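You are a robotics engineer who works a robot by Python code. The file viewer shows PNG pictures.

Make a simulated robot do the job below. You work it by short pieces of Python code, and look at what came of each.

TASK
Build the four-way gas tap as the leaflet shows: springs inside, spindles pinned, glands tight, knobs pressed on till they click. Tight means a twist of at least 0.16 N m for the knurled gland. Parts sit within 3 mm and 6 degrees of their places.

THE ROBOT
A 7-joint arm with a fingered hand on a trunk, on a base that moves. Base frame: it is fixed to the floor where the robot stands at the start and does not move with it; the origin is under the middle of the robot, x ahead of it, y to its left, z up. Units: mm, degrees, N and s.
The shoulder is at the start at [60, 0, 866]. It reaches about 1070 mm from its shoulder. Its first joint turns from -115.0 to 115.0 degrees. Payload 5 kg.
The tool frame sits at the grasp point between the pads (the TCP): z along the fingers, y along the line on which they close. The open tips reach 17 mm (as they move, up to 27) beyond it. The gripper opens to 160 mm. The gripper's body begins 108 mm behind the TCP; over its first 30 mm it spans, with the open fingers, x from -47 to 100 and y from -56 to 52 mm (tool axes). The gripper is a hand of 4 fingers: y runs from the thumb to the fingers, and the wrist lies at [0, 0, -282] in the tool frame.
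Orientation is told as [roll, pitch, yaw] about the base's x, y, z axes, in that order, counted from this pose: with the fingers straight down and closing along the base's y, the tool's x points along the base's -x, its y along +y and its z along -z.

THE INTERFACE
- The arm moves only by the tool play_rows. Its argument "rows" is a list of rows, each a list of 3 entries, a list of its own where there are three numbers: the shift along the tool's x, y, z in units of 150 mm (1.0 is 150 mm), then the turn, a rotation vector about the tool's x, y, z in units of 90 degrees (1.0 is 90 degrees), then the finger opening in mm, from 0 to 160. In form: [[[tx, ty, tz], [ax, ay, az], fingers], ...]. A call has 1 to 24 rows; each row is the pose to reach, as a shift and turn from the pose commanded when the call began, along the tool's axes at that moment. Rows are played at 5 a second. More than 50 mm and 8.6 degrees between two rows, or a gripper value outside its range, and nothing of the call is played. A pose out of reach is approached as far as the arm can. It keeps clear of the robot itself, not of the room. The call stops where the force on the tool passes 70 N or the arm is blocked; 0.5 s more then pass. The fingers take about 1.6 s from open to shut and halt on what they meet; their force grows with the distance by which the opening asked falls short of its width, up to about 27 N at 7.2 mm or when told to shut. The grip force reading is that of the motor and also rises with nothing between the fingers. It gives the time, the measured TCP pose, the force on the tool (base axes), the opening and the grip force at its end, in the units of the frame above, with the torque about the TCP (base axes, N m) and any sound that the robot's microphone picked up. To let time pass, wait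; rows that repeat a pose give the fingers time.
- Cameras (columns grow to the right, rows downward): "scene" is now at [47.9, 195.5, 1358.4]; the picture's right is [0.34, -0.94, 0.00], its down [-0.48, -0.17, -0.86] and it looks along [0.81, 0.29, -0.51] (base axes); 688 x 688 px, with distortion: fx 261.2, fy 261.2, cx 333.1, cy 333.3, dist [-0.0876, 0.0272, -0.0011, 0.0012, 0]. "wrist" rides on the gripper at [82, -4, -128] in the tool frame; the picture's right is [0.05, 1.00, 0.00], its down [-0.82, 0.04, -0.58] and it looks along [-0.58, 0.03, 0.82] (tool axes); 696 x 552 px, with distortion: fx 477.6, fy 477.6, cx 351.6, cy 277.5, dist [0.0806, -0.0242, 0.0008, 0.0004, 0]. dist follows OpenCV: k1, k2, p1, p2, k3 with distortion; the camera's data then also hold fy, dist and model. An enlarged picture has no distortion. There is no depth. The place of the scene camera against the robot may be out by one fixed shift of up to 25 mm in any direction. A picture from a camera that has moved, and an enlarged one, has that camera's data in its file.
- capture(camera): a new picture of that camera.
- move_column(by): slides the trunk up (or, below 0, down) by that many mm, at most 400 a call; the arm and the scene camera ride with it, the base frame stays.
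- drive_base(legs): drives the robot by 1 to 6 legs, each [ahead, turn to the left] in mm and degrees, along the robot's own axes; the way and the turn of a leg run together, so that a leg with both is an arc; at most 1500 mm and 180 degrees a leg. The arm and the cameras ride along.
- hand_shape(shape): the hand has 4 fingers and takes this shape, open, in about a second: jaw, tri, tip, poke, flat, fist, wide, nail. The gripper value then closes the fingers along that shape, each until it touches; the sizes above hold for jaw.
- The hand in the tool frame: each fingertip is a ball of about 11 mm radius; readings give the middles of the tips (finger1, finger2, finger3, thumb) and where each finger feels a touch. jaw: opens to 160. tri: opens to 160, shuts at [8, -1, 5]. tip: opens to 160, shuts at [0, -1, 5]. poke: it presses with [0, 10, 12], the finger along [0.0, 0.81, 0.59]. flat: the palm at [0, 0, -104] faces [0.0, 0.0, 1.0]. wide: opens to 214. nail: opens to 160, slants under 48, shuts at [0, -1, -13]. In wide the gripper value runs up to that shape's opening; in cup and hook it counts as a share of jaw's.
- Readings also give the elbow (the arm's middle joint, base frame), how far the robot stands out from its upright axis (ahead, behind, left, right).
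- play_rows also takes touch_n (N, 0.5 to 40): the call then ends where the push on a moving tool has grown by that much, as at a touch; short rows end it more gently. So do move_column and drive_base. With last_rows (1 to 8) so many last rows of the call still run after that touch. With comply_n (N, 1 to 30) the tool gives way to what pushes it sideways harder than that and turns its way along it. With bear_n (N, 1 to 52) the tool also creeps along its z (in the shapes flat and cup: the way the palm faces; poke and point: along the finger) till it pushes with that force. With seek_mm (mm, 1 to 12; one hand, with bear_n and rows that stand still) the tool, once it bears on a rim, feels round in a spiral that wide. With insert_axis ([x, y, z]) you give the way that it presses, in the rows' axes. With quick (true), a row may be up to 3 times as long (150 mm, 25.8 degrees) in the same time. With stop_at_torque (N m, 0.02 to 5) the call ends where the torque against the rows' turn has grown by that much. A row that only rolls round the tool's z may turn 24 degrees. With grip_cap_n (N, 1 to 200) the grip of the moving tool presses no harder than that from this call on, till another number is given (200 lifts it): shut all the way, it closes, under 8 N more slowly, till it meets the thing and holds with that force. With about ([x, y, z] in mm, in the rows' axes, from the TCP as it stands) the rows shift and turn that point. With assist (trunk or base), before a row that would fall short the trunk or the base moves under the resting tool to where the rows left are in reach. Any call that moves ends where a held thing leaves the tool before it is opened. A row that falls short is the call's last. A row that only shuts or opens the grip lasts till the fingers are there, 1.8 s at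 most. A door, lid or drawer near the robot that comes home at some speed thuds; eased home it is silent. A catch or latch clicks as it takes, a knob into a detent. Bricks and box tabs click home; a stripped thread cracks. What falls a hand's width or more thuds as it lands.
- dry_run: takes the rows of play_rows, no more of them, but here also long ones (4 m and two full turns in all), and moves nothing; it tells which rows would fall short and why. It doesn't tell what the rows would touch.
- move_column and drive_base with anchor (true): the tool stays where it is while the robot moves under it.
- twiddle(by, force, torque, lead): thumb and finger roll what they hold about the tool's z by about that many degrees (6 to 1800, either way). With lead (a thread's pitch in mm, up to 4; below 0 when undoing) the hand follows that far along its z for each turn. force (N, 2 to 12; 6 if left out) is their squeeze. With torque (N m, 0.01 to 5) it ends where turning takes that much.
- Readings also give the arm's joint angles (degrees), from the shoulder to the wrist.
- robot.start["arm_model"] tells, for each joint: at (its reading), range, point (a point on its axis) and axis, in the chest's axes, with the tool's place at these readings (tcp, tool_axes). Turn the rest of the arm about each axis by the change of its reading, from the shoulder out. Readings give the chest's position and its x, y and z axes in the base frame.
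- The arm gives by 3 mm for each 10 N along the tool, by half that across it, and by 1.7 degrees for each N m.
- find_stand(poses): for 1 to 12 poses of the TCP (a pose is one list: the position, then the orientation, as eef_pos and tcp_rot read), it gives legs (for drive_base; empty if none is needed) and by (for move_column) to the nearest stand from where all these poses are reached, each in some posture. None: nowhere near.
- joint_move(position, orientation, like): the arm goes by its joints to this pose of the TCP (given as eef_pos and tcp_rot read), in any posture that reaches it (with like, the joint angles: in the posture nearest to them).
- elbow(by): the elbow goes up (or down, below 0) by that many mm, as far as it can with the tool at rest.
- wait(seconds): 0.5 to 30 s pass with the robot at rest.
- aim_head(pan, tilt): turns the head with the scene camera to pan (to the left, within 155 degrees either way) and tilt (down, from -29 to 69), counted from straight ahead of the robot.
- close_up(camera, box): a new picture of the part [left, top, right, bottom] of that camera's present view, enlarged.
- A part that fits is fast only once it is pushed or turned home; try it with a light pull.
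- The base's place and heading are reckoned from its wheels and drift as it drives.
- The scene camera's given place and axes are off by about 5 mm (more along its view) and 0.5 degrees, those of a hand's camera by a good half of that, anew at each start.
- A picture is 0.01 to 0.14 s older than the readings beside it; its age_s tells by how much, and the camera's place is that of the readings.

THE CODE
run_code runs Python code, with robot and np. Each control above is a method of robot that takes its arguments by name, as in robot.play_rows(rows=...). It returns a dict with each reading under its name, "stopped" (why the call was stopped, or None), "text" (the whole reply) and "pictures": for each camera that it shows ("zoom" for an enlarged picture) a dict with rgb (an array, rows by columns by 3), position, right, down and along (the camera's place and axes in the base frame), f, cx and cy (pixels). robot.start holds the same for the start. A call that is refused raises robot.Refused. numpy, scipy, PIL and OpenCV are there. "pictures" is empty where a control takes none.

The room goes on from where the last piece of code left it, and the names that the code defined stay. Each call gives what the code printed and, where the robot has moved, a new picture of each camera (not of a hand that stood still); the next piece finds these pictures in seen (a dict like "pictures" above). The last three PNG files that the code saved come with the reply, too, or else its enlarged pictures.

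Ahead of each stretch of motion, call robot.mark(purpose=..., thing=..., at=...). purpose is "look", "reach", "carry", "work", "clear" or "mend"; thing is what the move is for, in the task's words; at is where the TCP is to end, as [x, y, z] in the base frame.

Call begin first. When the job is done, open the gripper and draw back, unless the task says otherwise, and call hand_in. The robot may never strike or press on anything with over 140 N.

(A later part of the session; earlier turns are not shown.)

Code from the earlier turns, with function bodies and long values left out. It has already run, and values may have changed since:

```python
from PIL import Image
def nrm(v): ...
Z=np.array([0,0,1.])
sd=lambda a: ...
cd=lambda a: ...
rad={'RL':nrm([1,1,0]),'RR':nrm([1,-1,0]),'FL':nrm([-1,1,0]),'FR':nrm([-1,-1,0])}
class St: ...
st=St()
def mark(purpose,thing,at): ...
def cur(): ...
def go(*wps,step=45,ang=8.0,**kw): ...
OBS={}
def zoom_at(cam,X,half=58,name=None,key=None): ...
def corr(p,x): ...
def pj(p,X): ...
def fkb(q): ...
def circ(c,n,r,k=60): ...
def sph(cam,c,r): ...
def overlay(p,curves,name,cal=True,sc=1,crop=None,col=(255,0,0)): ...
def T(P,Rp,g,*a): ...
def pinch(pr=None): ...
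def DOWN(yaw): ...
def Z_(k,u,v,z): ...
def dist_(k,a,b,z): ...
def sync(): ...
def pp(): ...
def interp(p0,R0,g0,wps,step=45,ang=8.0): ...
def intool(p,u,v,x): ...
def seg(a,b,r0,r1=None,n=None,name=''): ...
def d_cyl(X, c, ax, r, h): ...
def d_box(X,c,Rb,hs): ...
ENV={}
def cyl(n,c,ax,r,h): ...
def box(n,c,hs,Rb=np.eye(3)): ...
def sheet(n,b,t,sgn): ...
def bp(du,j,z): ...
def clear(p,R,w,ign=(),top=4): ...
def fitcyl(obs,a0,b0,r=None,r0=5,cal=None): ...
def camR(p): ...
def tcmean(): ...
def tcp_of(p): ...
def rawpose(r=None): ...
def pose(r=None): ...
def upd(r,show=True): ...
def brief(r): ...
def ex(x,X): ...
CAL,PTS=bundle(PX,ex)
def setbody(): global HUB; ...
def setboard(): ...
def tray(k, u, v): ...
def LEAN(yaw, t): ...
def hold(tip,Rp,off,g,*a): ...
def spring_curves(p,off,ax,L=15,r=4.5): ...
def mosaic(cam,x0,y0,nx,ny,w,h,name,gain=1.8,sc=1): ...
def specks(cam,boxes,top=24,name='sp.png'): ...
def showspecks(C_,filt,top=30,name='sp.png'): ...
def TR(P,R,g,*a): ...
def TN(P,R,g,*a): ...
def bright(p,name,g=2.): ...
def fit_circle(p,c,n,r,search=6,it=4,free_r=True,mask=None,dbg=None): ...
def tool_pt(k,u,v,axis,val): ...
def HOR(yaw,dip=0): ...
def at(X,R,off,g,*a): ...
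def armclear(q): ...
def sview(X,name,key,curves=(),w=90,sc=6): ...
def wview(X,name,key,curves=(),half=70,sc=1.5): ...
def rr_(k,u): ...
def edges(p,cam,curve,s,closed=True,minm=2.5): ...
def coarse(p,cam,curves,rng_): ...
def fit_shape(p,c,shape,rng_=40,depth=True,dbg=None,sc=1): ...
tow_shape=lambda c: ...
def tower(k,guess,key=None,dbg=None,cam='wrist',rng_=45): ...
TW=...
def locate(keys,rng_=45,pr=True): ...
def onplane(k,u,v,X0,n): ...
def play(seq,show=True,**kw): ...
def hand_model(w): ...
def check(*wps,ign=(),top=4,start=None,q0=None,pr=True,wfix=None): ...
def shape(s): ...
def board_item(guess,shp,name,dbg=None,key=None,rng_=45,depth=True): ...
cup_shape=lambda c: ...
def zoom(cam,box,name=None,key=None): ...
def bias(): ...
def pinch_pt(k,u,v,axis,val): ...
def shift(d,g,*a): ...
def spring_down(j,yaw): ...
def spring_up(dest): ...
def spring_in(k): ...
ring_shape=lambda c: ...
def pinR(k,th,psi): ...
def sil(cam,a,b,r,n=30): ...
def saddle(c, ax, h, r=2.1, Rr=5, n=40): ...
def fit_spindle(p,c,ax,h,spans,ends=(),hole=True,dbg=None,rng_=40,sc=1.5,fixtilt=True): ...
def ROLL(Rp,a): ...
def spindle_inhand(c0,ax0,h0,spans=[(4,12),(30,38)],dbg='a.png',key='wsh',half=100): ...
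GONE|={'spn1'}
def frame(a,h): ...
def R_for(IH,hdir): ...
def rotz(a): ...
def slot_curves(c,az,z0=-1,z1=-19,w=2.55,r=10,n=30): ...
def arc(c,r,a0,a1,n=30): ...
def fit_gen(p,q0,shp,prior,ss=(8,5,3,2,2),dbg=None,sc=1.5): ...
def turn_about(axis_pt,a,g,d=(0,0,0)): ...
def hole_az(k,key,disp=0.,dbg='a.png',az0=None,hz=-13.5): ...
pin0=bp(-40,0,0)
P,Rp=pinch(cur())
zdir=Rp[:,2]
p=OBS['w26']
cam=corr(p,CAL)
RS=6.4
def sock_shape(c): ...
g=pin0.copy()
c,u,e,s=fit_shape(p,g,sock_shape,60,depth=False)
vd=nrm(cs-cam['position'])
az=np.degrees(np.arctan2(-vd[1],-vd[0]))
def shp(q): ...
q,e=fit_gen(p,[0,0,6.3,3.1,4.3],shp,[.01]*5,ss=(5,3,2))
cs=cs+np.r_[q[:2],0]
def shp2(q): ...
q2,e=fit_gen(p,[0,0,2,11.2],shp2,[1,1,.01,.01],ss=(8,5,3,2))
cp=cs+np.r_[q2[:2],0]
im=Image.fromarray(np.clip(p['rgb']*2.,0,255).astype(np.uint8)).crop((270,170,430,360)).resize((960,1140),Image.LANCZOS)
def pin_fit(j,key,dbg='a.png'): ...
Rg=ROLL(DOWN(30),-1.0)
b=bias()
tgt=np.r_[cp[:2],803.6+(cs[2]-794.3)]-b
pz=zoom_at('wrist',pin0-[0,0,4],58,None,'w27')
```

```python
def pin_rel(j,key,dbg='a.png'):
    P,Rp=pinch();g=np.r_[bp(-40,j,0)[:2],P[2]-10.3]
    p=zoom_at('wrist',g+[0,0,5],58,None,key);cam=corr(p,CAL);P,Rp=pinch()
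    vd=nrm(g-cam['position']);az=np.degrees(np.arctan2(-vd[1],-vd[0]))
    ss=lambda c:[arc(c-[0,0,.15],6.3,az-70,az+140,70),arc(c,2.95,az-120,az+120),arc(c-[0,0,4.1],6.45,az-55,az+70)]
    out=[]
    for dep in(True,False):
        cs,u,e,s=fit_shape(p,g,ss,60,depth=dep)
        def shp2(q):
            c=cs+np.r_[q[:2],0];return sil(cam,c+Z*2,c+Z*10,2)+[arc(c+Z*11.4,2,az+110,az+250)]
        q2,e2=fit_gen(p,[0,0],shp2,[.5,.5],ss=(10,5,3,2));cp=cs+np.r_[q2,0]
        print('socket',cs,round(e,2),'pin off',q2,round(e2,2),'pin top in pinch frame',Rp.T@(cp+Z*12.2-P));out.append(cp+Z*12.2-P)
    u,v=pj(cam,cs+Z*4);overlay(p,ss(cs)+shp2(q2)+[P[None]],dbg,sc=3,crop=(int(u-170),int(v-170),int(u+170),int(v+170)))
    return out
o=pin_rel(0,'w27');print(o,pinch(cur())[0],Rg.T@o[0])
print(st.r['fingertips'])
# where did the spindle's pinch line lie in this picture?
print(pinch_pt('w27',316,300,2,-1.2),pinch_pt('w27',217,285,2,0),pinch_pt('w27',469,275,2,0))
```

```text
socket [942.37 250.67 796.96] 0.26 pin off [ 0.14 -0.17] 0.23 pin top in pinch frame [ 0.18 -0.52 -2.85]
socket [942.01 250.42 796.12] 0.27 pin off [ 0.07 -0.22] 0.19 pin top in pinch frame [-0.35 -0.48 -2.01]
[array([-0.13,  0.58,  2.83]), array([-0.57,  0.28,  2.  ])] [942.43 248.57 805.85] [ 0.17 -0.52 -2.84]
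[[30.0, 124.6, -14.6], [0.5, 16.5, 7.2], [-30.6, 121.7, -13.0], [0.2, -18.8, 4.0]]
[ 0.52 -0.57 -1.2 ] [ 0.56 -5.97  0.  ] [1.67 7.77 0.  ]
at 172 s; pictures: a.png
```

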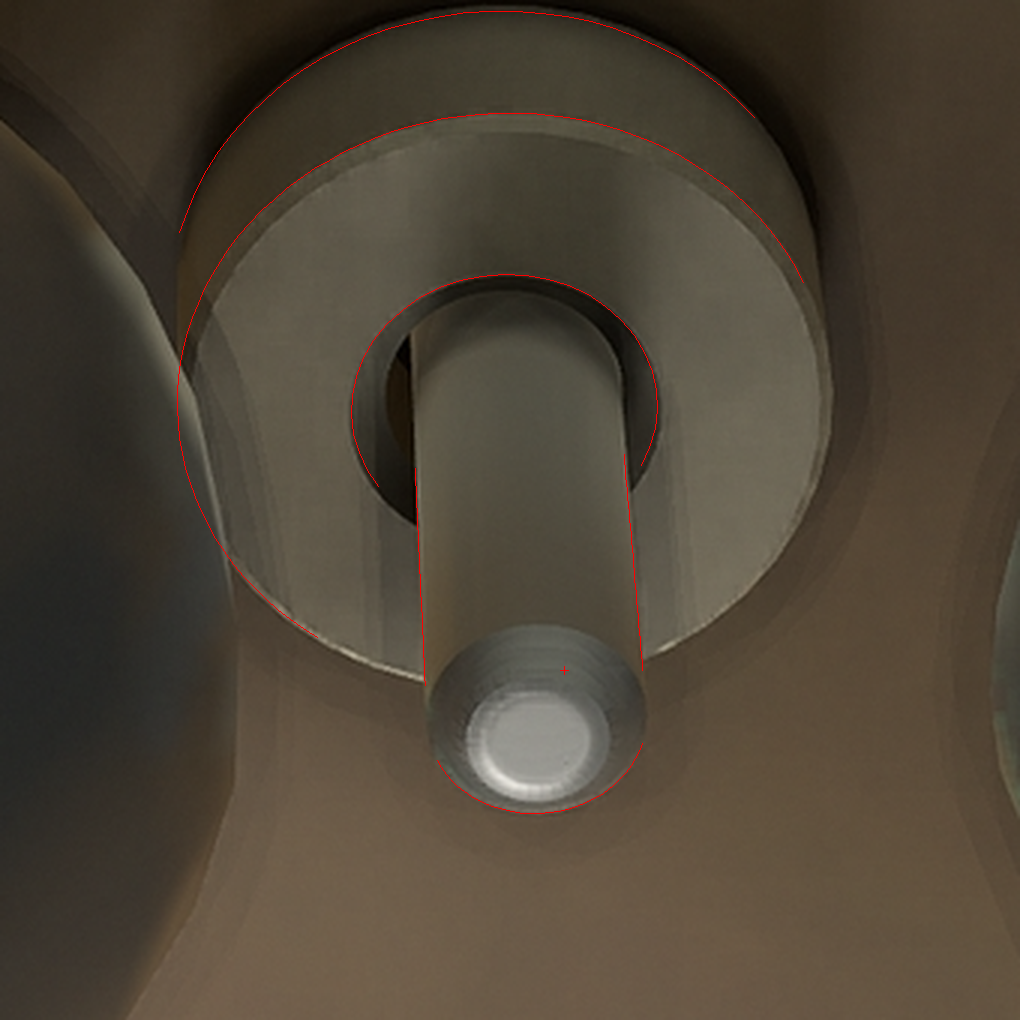

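```python
p0,R0=cur();dy=-1.1*Rg[:,1]
mark('carry','pin',pinch(cur())[0]+[0,0,25])
seq=[(p0+dy,R0,14),(p0+dy,R0,0),(p0+dy,R0,0),(p0+dy+Z*3,R0,0),(p0+dy+Z*8,R0,0),(p0+dy+Z*25,R0,0)]
r=play(seq,grip_cap_n=6)
pz=zoom_at('wrist',pinch()[0]-[0,0,6],58,None,'w28');bright(pz,'a.png')
print(st.r['fingertips'])
```

```text
t=174.6 pinch=[943.19 250.97 830.17] z=[ 0.01 -0.02 -1.  ] x=[0.87 0.49 0.  ] err=[ 1.29  1.46 -0.66] F=[-0.32  0.31 -0.4 ] w=0.2 gf=6.2
   | touch: [-, [0.1, 0.5, 6.3], -, [-0.2, -1.9, 5.5]]
[[30.3, 98.0, 4.0], [0.3, 10.0, 6.1], [-29.9, 103.6, 1.1], [-0.6, -13.9, 3.6]]
at 175 s; pictures: scene, wrist, a.png
```

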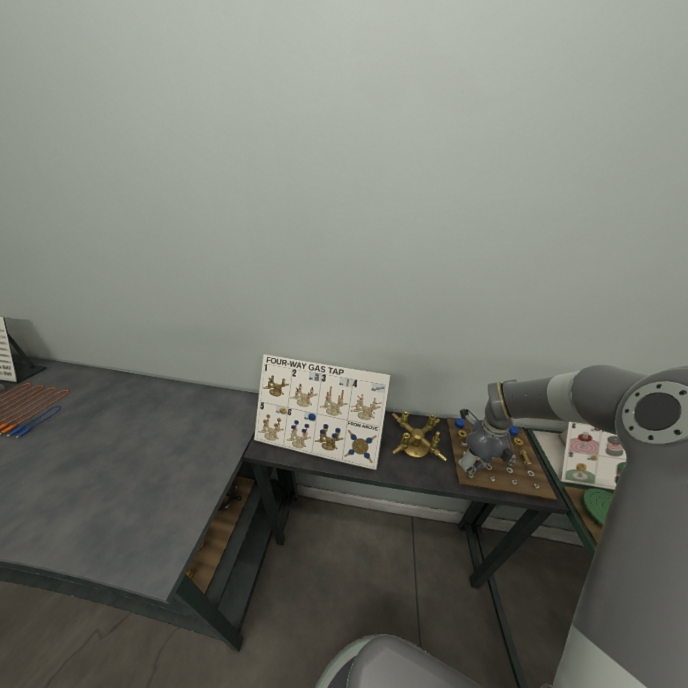

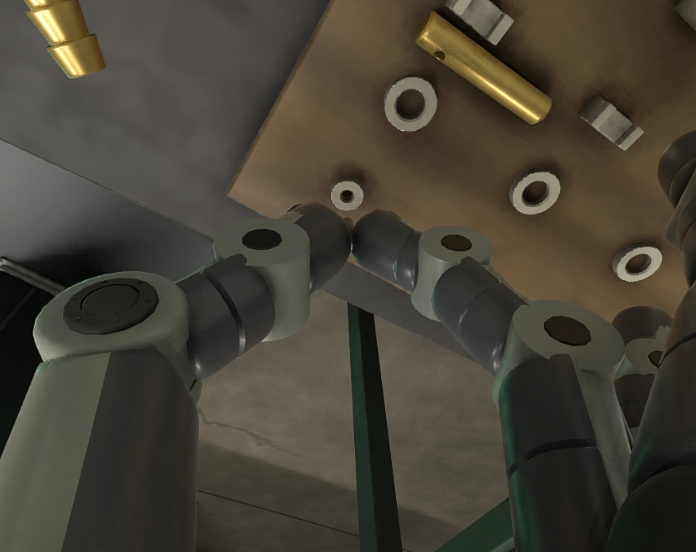

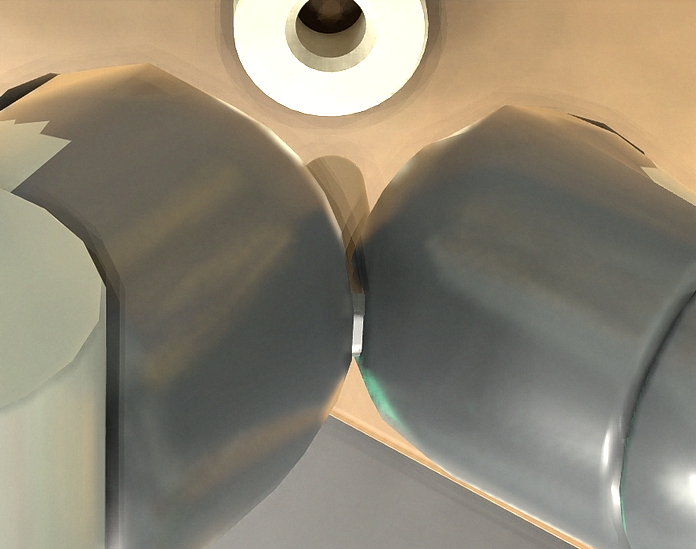

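```python
p=OBS['w28']
im=Image.fromarray(np.clip(p['rgb']*2.5,0,255).astype(np.uint8)).crop((280,130,420,380)).resize((700,1250),Image.LANCZOS);im.save('a.png')
for zz in(-1.5,-2.3,-3): print(zz,pinch_pt('w28',357,334,2,zz))
print(pinch_pt('w27',316,311,2,-2.3))
```

```text
-1.5 [-0.66  0.74 -1.5 ]
-2.3 [-0.17  0.7  -2.3 ]
-3 [ 0.26  0.67 -3.  ]
[ 0.49 -0.59 -2.3 ]
at 175 s; pictures: a.png
```

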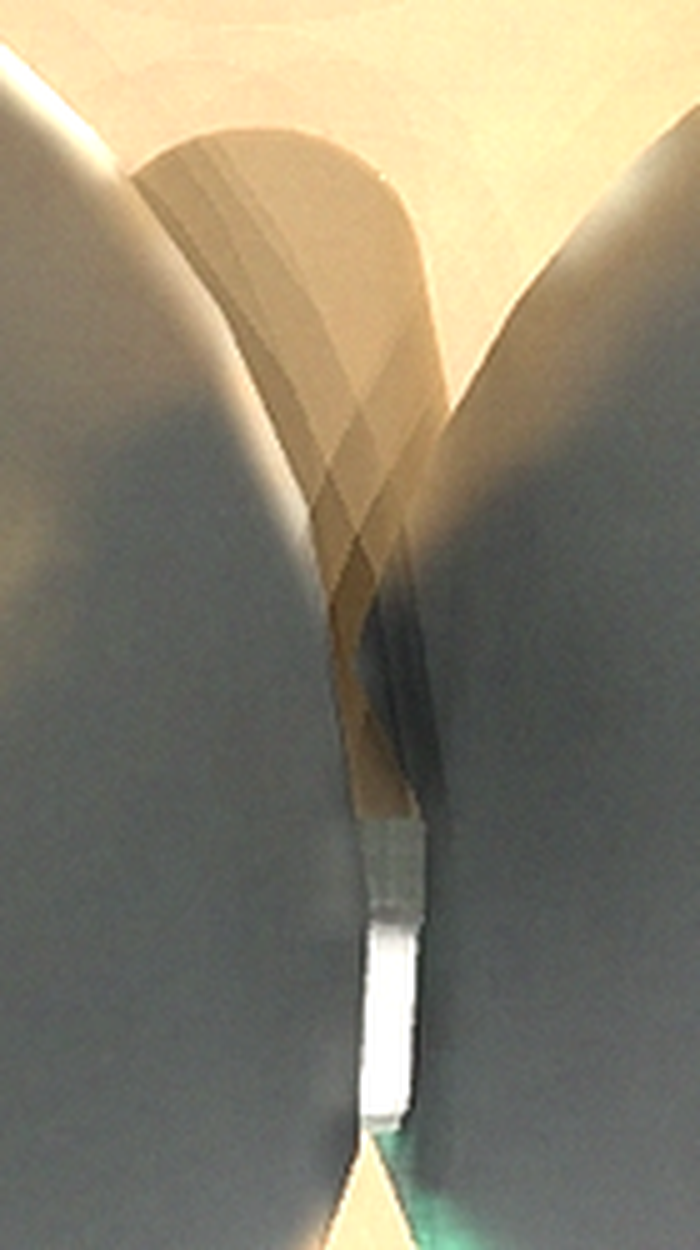

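```python
from scipy.optimize import brentq
def pin_inhand(key,top_px,tip_px,ztop=-1.4,L=14.3):
    a=pinch_pt(key,*top_px,2,ztop);o,d=tray(key,*tip_px)
    t0=(a-o)@d;t=brentq(lambda t:np.linalg.norm(o+d*t-a)-L,t0,t0+40);b=o+d*t;ax=nrm(b-a)
    print('top ring',a,'tip ring',b,'tilt x,y deg',np.degrees(ax[:2]));return b+ax*.9,ax
for zt in(-.7,-1.4,-2.1): PI=pin_inhand('w28',(357,324),(331,185),zt)
PI=pin_inhand('w28',(357,324),(331,185))
def Rpin(PI,az,up=Z):   # pinch frame that points the pin along heading az, level, camera on top
    e=np.array([cd(az),sd(az),0]);return frame(e,up)@frame(PI[1],np.array([1.,0,0])).T
def pinwp(PI,k,r,az,g=0,dz=0,dt=0,*a):
    e=np.array([cd(az),sd(az),0]);return hold(TW[k]+Z*(-13.35+dz)-e*r+np.cross(Z,e)*dt,Rpin(PI,az),PI[0],g,*a)
p=OBS['w25'];cam=corr(p,CAL)
def hole_fit(p,k='FR',dbg='a.png',az0=None,hz=-13.4):
    cam=corr(p,CAL);a0=np.degrees(np.arctan2(rad[k][1],rad[k][0]))%360
    def shp(q):
        c=q[:3];az=q[3]
        return sil(cam,c-[0,0,4],c-[0,0,18],10)+slot_curves(c,az)+[arc(c-[0,0,.3],10,az+17,az+70),arc(c-[0,0,.3],10,az-70,az-17),arc(c,6.7,az+30,az+90),arc(c,6.7,az-90,az-30)]
    c=TW[k].copy();d,s_=coarse(p,cam,shp(np.r_[c,a0]),45);zc=(c-cam['position'])@cam['along'];c=c+(d[0]*cam['right']+d[1]*cam['down'])*zc/cam['f']
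    q,e=fit_gen(p,np.r_[c,a0],shp,[.05,.05,.05,.02]);cT=q[:3];t=np.cross(Z,rad[k])
    shp1=lambda q:sil(cam,cT+t*q[0]+Z*2,cT+t*q[1]+Z*12,5)
    q1,e1=fit_gen(p,[0,0],shp1,[.5,.5],ss=(8,5,3,2));disp=q1[0]-(q1[1]-q1[0])*1.55*0.5
    disp=float(np.clip(disp,-.4,.4))
    shp2=lambda q:[saddle(cT+t*disp+Z*q[0],Z,np.array([cd(q[1]),sd(q[1]),0]))]
    q2,e2=min((fit_gen(p,[hz,a0+a],shp2,[.05,.02],ss=(10,6,3,2)) for a in([-8,0,8] if az0 is None else [az0])),key=lambda x:x[1])
    overlay(p,shp(q)+shp1(q1)+shp2(q2),dbg,sc=1.5)
    print('tower',cT-TW[k],'slot az',round(q[3],1),'e',round(e,2),'spindle off',q1,'| hole z',round(q2[0],2),'az',round(q2[1],1),'e',round(e2,2));return cT,q[3],q2,disp
hole_fit(OBS['w25'])
st.idle=98
wps=[T([945,290,875],HOR(36,45),0),pinwp(PI,'FR',20,45)]
check(*wps)
for r_ in(13,5,3,1): print(r_,clear(*pinwp(PI,'FR',r_,45),top=5))
```

```text
top ring [-0.51  0.75 -0.7 ] tip ring [ 0.29 -0.51 13.52] tilt x,y deg [ 3.2  -5.05]
top ring [-0.08  0.72 -1.4 ] tip ring [ 0.67 -0.53 12.83] tilt x,y deg [ 3.01 -5.01]
top ring [ 0.35  0.68 -2.1 ] tip ring [ 1.05 -0.56 12.13] tilt x,y deg [ 2.83 -4.97]
top ring [-0.08  0.72 -1.4 ] tip ring [ 0.67 -0.53 12.83] tilt x,y deg [ 3.01 -5.01]
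tower [ 1.   -1.49 -0.47] slot az 224.5 e 0.25 spindle off [-0.58 -0.66] | hole z -13.23 az 227.9 e 0.46
clear [(11.9, 'towFR', 'fingernail', 30), (12.7, 'pin0', 'fingernail', 0), (17.5, 'nozFR', 'thumbtip', 25), (17.7, 'nutFR', 'thumbtip', 30)] of 30 | arm (99.9, 'green') q [ 94. 106.  70. 124. -16.  15. -18.] margin 18 ikerr 0.0
13 [(5.9, 'towFR', 'fingernail'), (14.9, 'SFR', 'fingernail'), (16.0, 'nutFR', 'thumbtip'), (17.5, 'towbFR', 'thumbtip'), (18.3, 'nozFR', 'thumbtip')]
5 [(0.3, 'towFR', 'fingernail'), (10.1, 'SFR', 'thumbtip'), (13.9, 'towbFR', 'thumbtip'), (15.8, 'nutFR', 'thumbtip'), (18.3, 'nozFR', 'thumbtip')]
3 [(-0.9, 'towFR', 'thumbtip'), (8.8, 'SFR', 'thumbtip'), (13.2, 'towbFR', 'thumbtip'), (15.8, 'nutFR', 'thumbtip'), (18.3, 'nozFR', 'thumbtip')]
1 [(-2.5, 'towFR', 'fingertip'), (7.7, 'SFR', 'thumbtip'), (12.7, 'towbFR', 'thumbtip'), (15.8, 'nutFR', 'thumbtip'), (18.3, 'nozFR', 'thumbtip')]
at 175 s; pictures: a.png
```

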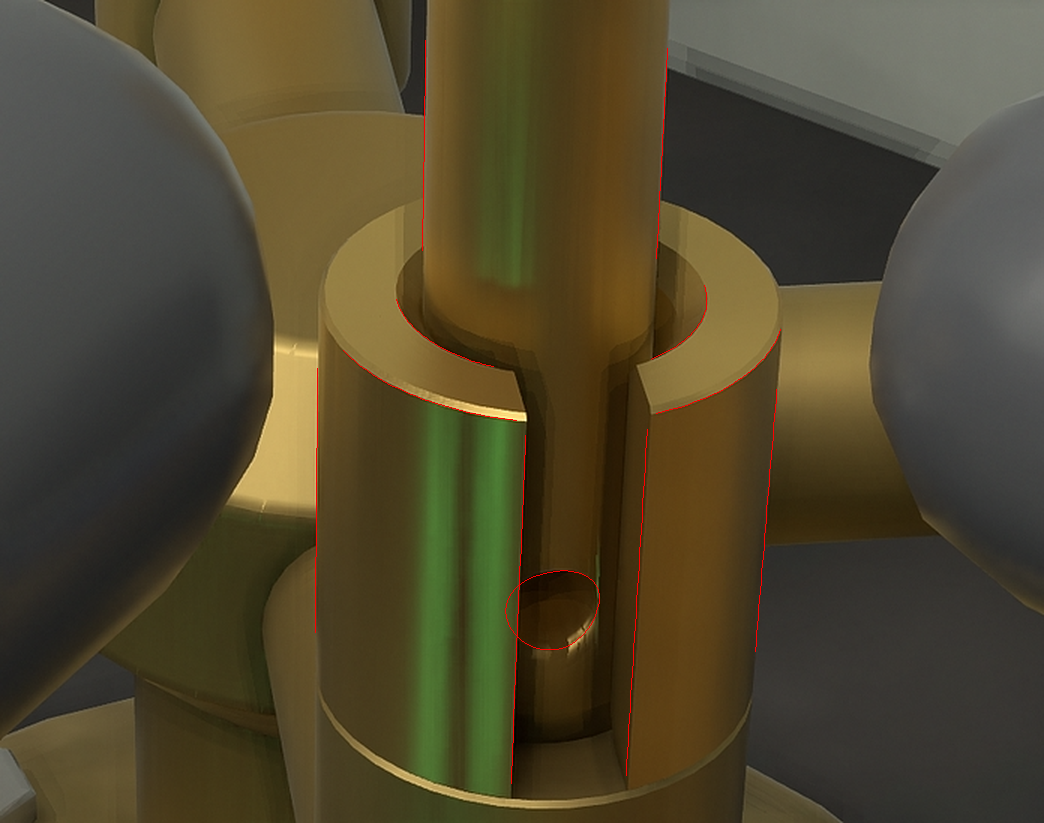

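```python
GONE.add('pin0');ENV.pop('pin0',None)
wps=[T([945,288,868],HOR(36,45),0),pinwp(PI,'FR',26,46),pinwp(PI,'FR',15,46,0,0,0,12)]
check(*wps)
mark('carry','pin',wps[-1][0])
go(*wps)
pz=zoom_at('wrist',TW['FR']-[0,0,9],58,'b.png','w29');bright(pz,'b.png',1.6)
cT,azs,hq,disp=hole_fit(pz)
pz=zoom_at('scene',TW['FR'],58,'c.png','s29')
```

```text
clear [(7.5, 'towFR', 'fingernail', 32), (15.4, 'nozFR', 'thumbtip', 25), (16.2, 'SFR', 'fingernail', 32), (16.2, 'nutFR', 'thumbtip', 32)] of 32 | arm (99.6, 'green') q [ 94. 106.  71. 124. -17.  18. -18.] margin 18 ikerr 0.0
t=177.7 pinch=[969.13 346.86 870.72] z=[ 0.76  0.65 -0.05] x=[0.03 0.03 1.  ] err=[ 1.2   0.43 -0.55] F=[-0.35  0.22  0.2 ] w=0.2 gf=6.3
   | touch: [-, [-0.1, 1.3, 5.9], -, [0.2, -3.2, 5.3]]
tower [ 1.21 -0.19 -0.39] slot az 224.6 e 0.27 spindle off [0.31 0.28] | hole z -13.22 az 219.6 e 0.51
at 178 s; pictures: scene, wrist, b.png, a.png, c.png
```

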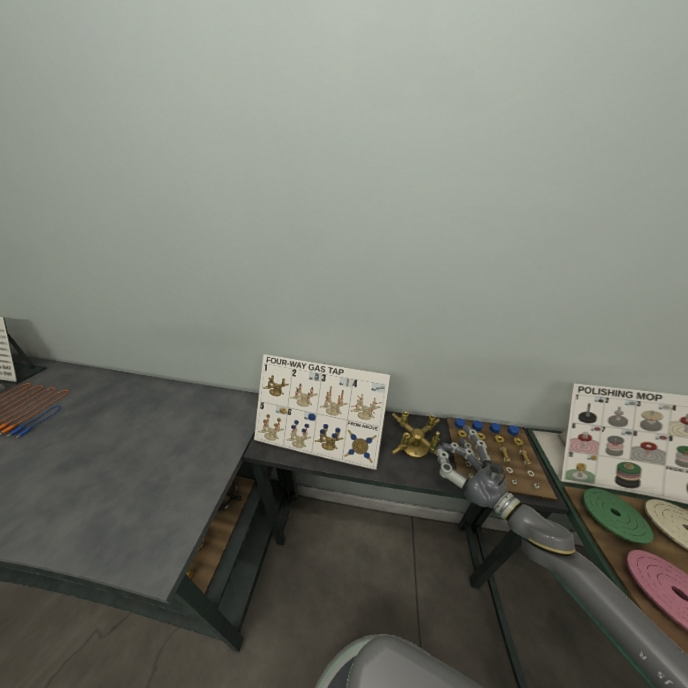

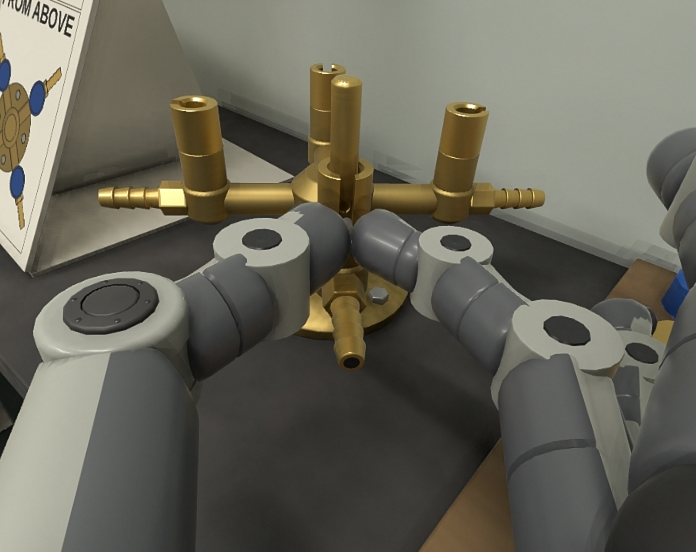

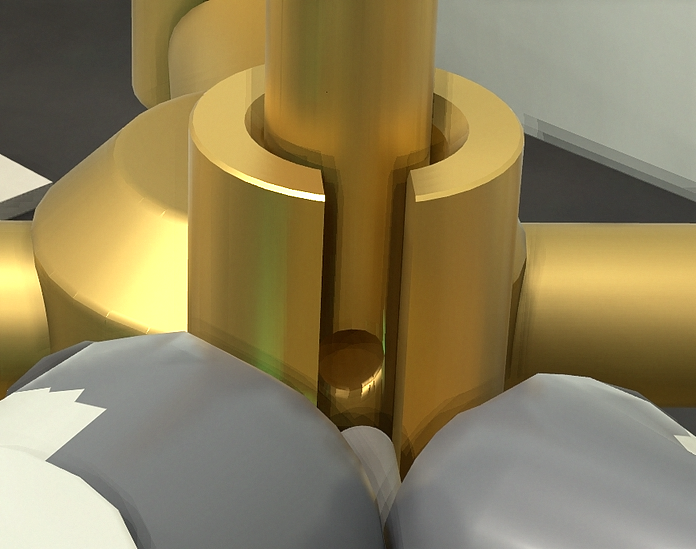

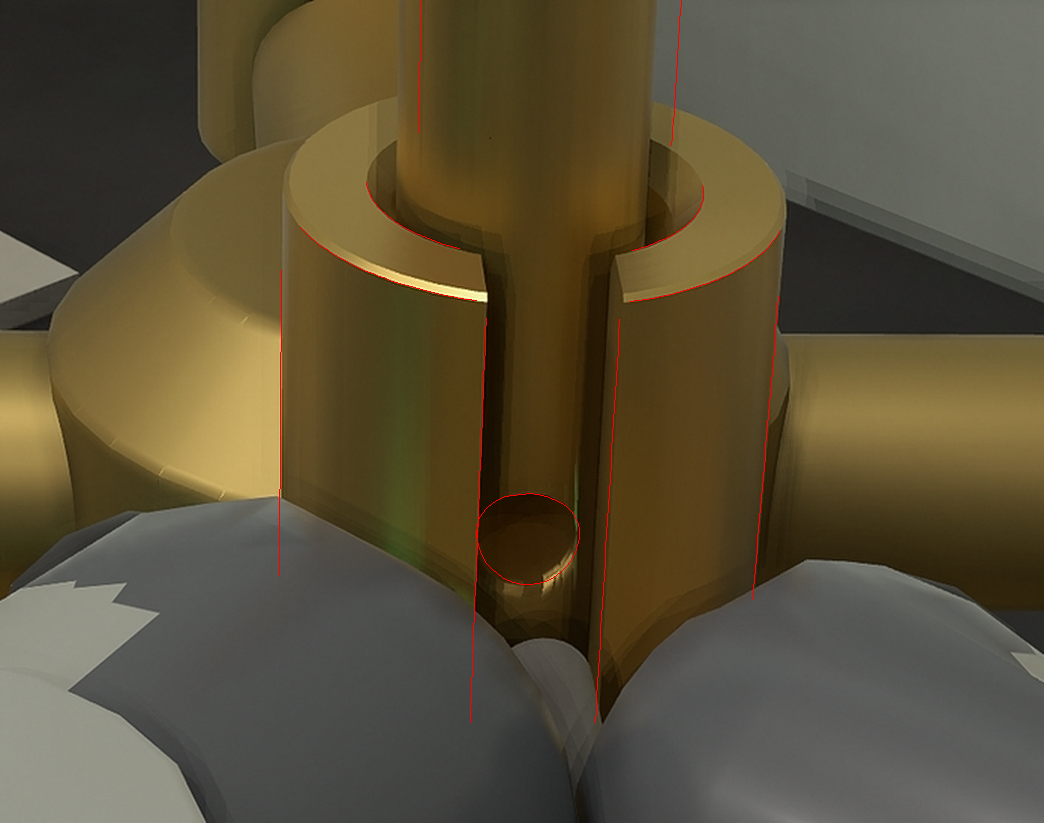

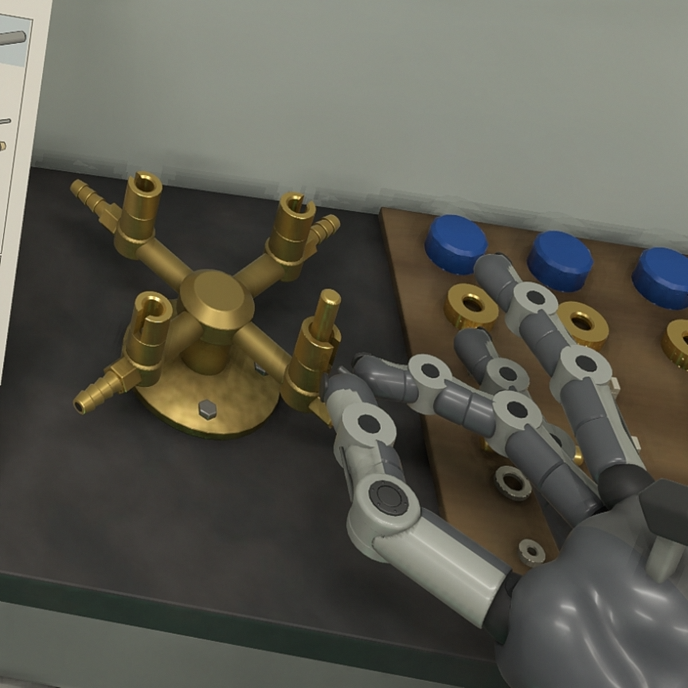

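```python
def tip_fit(key,PI,dbg=None):
    p=OBS[key];cam=corr(p,CAL);P,Rp=pinch(p['tcp']);top=PI[0]-PI[1]*15.2
    def geo(q):
        ax=nrm(PI[1]+np.r_[q[:2]/57.3,0]);return P+Rp@(top+ax*14.3),Rp@ax
    def shp(q):
        c,ax=geo(q);x=nrm(Rp[:,0]-ax*(Rp[:,0]@ax));y=np.cross(ax,x);a=np.linspace(-25,85,30)
        return [c+2*(np.outer(cd(a),x)+np.outer(sd(a),y)),[s for s in sil(cam,c-ax*2.2,c,2,12) if (s[0]-c)@y>0][0]]
    q,e=fit_gen(p,[0,0],shp,[.05,.05],ss=(8,5,3,2))
    c,ax=geo(q);print('pin tilt change',q,round(e,2))
    if dbg:
        u,v=pj(cam,c);overlay(p,shp(q),dbg,sc=4,crop=(int(u-110),int(v-150),int(u+110),int(v+90)))
    return (Rp.T@(c+ax*.9-P),Rp.T@ax)
PI2=tip_fit('w28',PI);PI2=tip_fit('w29',PI,'a.png');print(PI,PI2)
P,Rp=pinch(OBS['w29']['tcp']);tip=P+Rp@PI2[0];e=-rad['FR'];t=np.cross(Z,rad['FR'])
op=cT+Z*hq[0]+t*(-.13)+rad['FR']*5
print('opening - tip: along',(op-tip)@e,'side',(op-tip)@t,'up',(op-tip)[2],'| pin dir',(Rp@PI2[1])@e,np.degrees((Rp@PI2[1])@t),np.degrees((Rp@PI2[1])[2]))
```

```text
pin tilt change [ 0.11 -0.46] 0.16
pin tilt change [-0.39 -1.61] 0.23
(array([ 0.72, -0.61, 13.72]), array([ 0.05, -0.09,  0.99])) (array([ 0.61, -1.03, 13.68]), array([ 0.05, -0.12,  0.99]))
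opening - tip: along 9.571745799985168 side 0.40867809218144363 up 0.33054773205617494 | pin dir 0.999115260305529 -2.403356958781851 -0.17367739985800232
at 178 s; pictures: a.png
```

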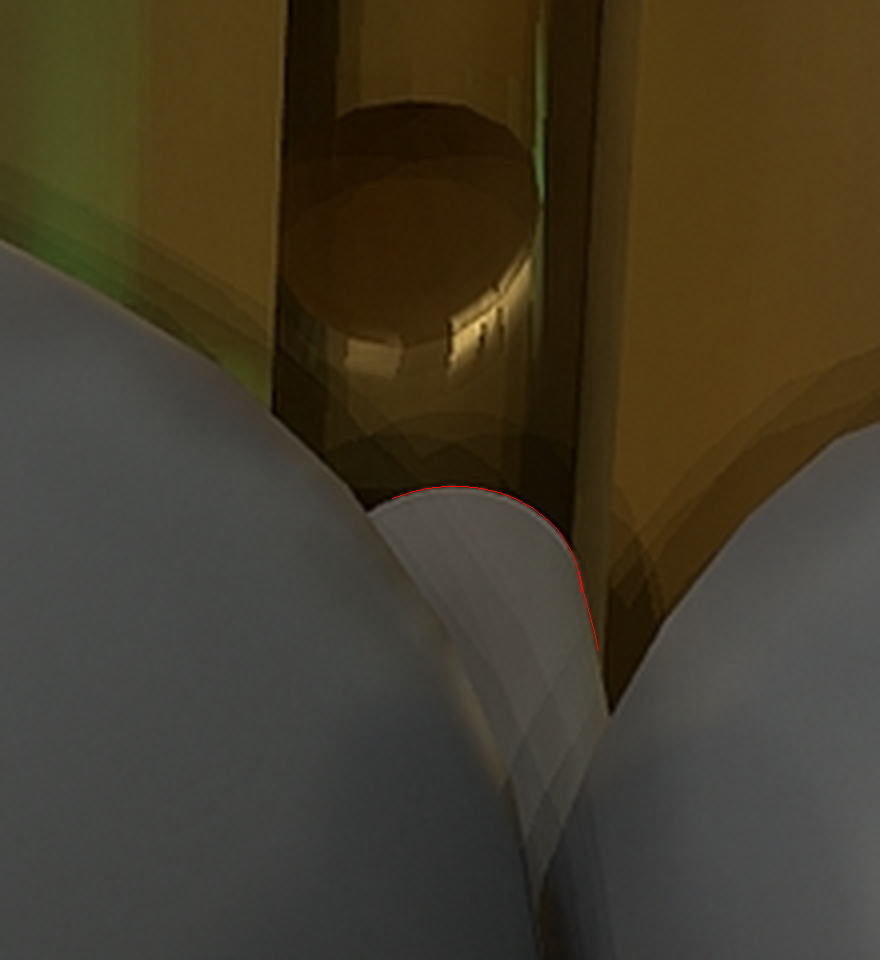

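```python
ax=Rp@PI2[1];d=op-tip-ax*0.5
mark('carry','pin',cur()[0]+d)
r=go(shift(d*.4+(t*.41+Z*.33)*.6,0,2.5),shift(d,0,2),touch_n=1.5)
def pin_state(key,PI,dbg='a.png'):
    p=zoom_at('wrist',TW['FR']-[0,0,11],58,None,key)
    P,Rp=pinch(p['tcp']);u,v=pj(corr(p,CAL),P+Rp@PI[0]);
    im=Image.fromarray(np.clip(p['rgb']*2.,0,255).astype(np.uint8)).crop((int(u-130),int(v-130),int(u+130),int(v+190)));im.resize((780,960),Image.LANCZOS).save('b.png')
    return tip_fit(key,PI,dbg)
PI3=pin_state('w30',PI2)
```

```text
t=179.1 pinch=[976.17 351.77 870.05] z=[ 0.76  0.65 -0.05] x=[0.04 0.03 1.  ] err=[ 1.53 -0.76 -1.55] F=[-0.22 -0.67  0.  ] w=0.2 gf=5.8
   | touch: [-, [-0.6, 0.7, 5.7], -, [-0.4, -3.1, 5.2]]
pin tilt change [ 0.06 -0.69] 0.3
at 179 s; pictures: scene, wrist, b.png, a.png
```

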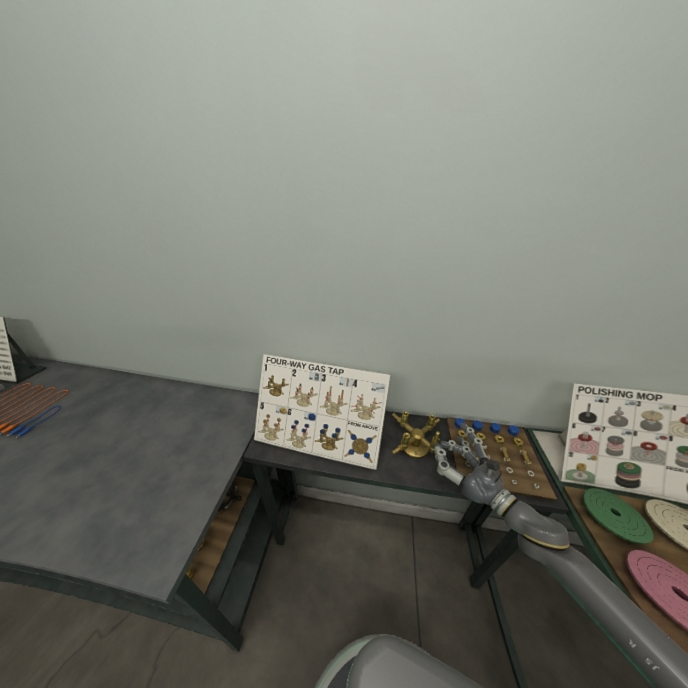

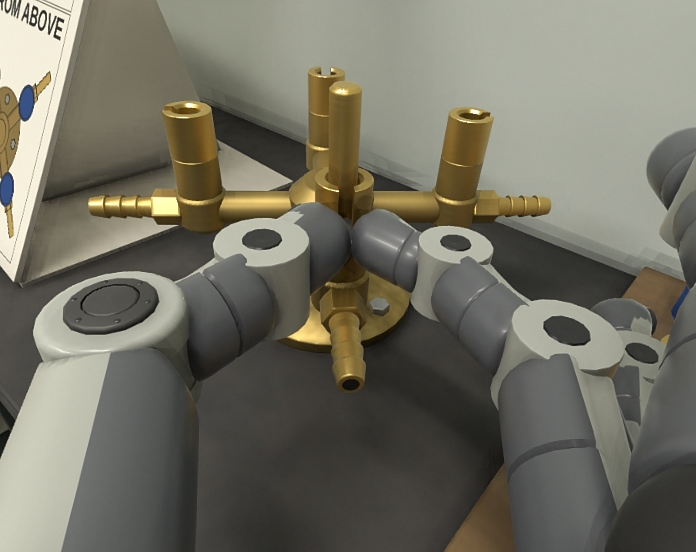

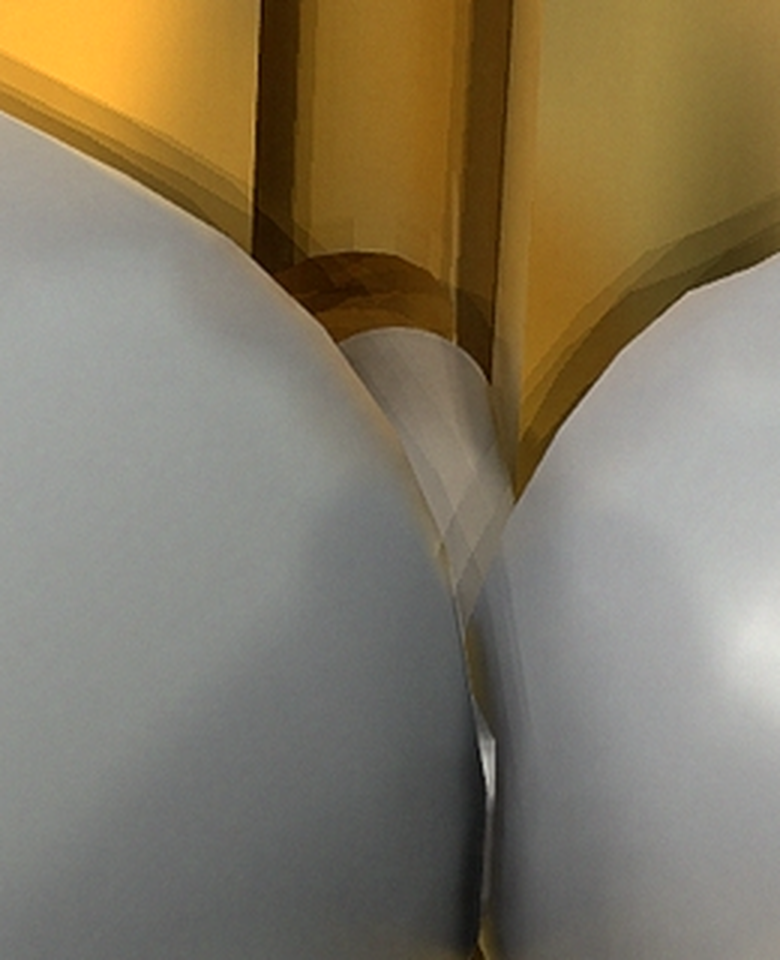

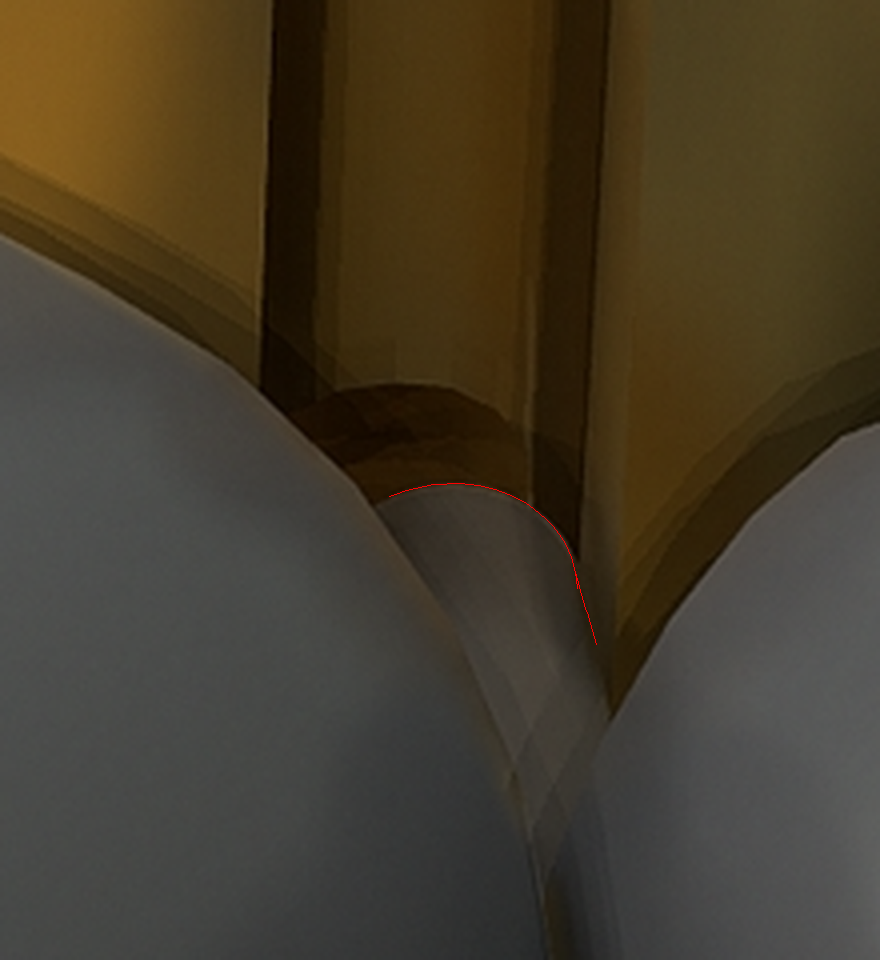

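```python
def tow_fit(p,k='FR',dbg=None,z1=11):
    cam=corr(p,CAL);a0=np.degrees(np.arctan2(rad[k][1],rad[k][0]))%360
    def shp(c,az=a0-.4):
        return sil(cam,c-[0,0,3],c-[0,0,z1],10)+slot_curves(c,az,-1,-z1)+[arc(c-[0,0,.3],10,az+17,az+80),arc(c-[0,0,.3],10,az-80,az-17),arc(c,6.7,az+30,az+100),arc(c,6.7,az-100,az-30)]
    c=TW[k].copy();d,s_=coarse(p,cam,shp(c),45);zc=(c-cam['position'])@cam['along'];c=c+(d[0]*cam['right']+d[1]*cam['down'])*zc/cam['f']
    q,e=fit_gen(p,c,shp,[.05,.05,.05],dbg=dbg);return q,e
for key in('w29','w30'):
    p=OBS[key];c_,e_=tow_fit(p,dbg='a.png',z1=8);P,Rp=pinch(p['tcp']);tip=P+Rp@(PI2 if key=='w29' else PI3)[0]
    op=c_+Z*hq[0]+t*(-.13)+rad['FR']*5
    print(key,c_-TW['FR'],round(e_,2),'opening - tip: along',(op-tip)@e,'side',(op-tip)@t,'up',(op-tip)[2])
print(d@e,d@t,d[2])
```

```text
w29 [ 1.1  -0.27 -0.32] 0.26 opening - tip: along 9.441060310815908 side 0.38839348932166007 up 0.3977453175973551
w30 [ 0.61 -1.23 -0.46] 0.25 opening - tip: along -0.03484124072824783 side -0.6041536600790424 up 0.9263713427723133
9.072188169832403 0.4296513381971735 0.3320633532880874
at 179 s; pictures: a.png
```

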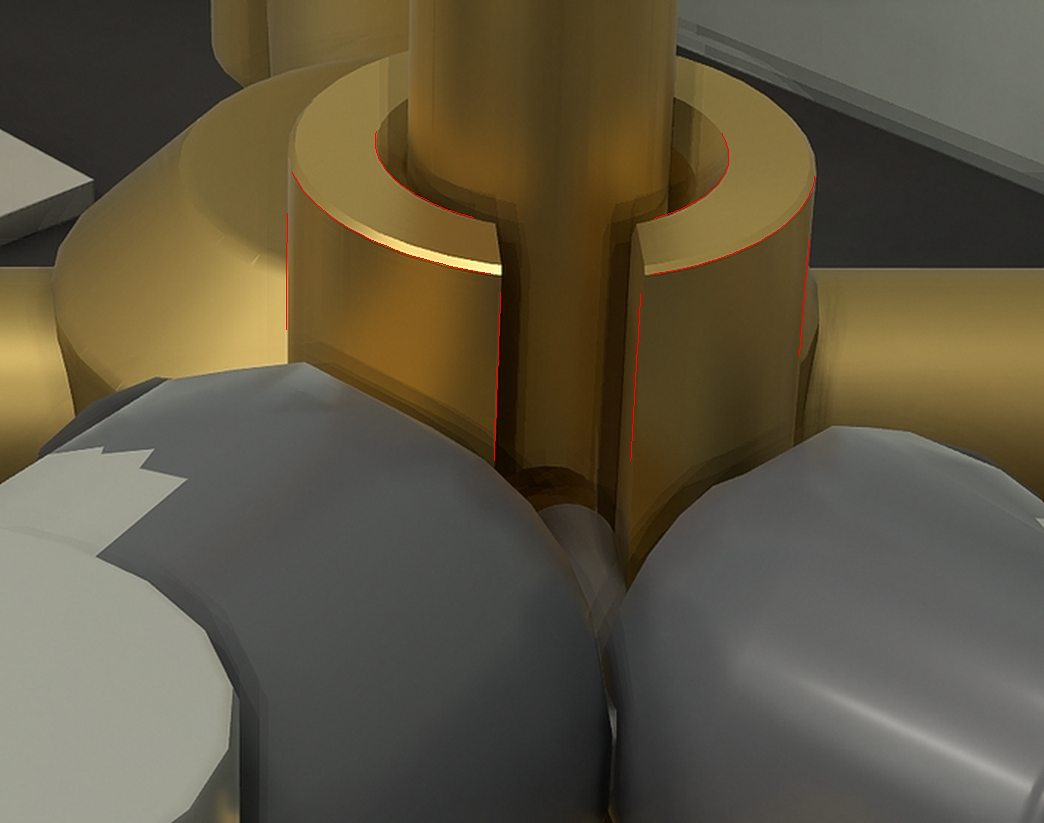

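```python
dc=t*-.6+Z*.8;ee=np.array([cd(47),sd(47),0])
mark('work','pin into the spindle',cur()[0]+dc+ee*4)
r=go(shift(dc,0),shift(dc+ee*4,0,1),touch_n=2.5)
def pin_gap(key,PI,hz=-13.22,side=-.13):
    PIn=pin_state(key,PI,None);p=OBS[key];c_,e_=tow_fit(p,dbg='a.png',z1=7);P,Rp=pinch(p['tcp']);tip=P+Rp@PIn[0]
    e=-rad['FR'];t=np.cross(Z,rad['FR']);op=c_+Z*hz+t*side+rad['FR']*5;dd=op-tip
    print('tower',c_-TW['FR'],round(e_,2),'opening - tip: along',round(dd@e,2),'side',round(dd@t,2),'up',round(dd[2],2),'| pinch r',round((P-c_)@rad['FR'],2));return PIn,dd
PI4,dd=pin_gap('w31',PI3)
```

```text
t=181.1 pinch=[977.74 353.39 870.32] z=[ 0.76  0.65 -0.05] x=[0.04 0.03 1.  ] err=[ 0.8  -2.5  -2.08] F=[-0.91 -1.18  0.4 ] w=0.2 gf=6.4
   | touch: [-, [-0.1, 1.1, 5.5], -, [-0.7, -2.5, 4.7]]
   | stopped in row 5: the force on the tool changed by as much as was asked; the commanded pose now lies on the row's line, as far along as the tool got
pin tilt change [-1.9   2.26] 0.61
tower [ 1.31 -1.41 -1.49] 0.24 opening - tip: along -1.93 side -0.53 up 0.12 | pinch r 16.81
at 181 s; pictures: scene, wrist, b.png, a.png
```

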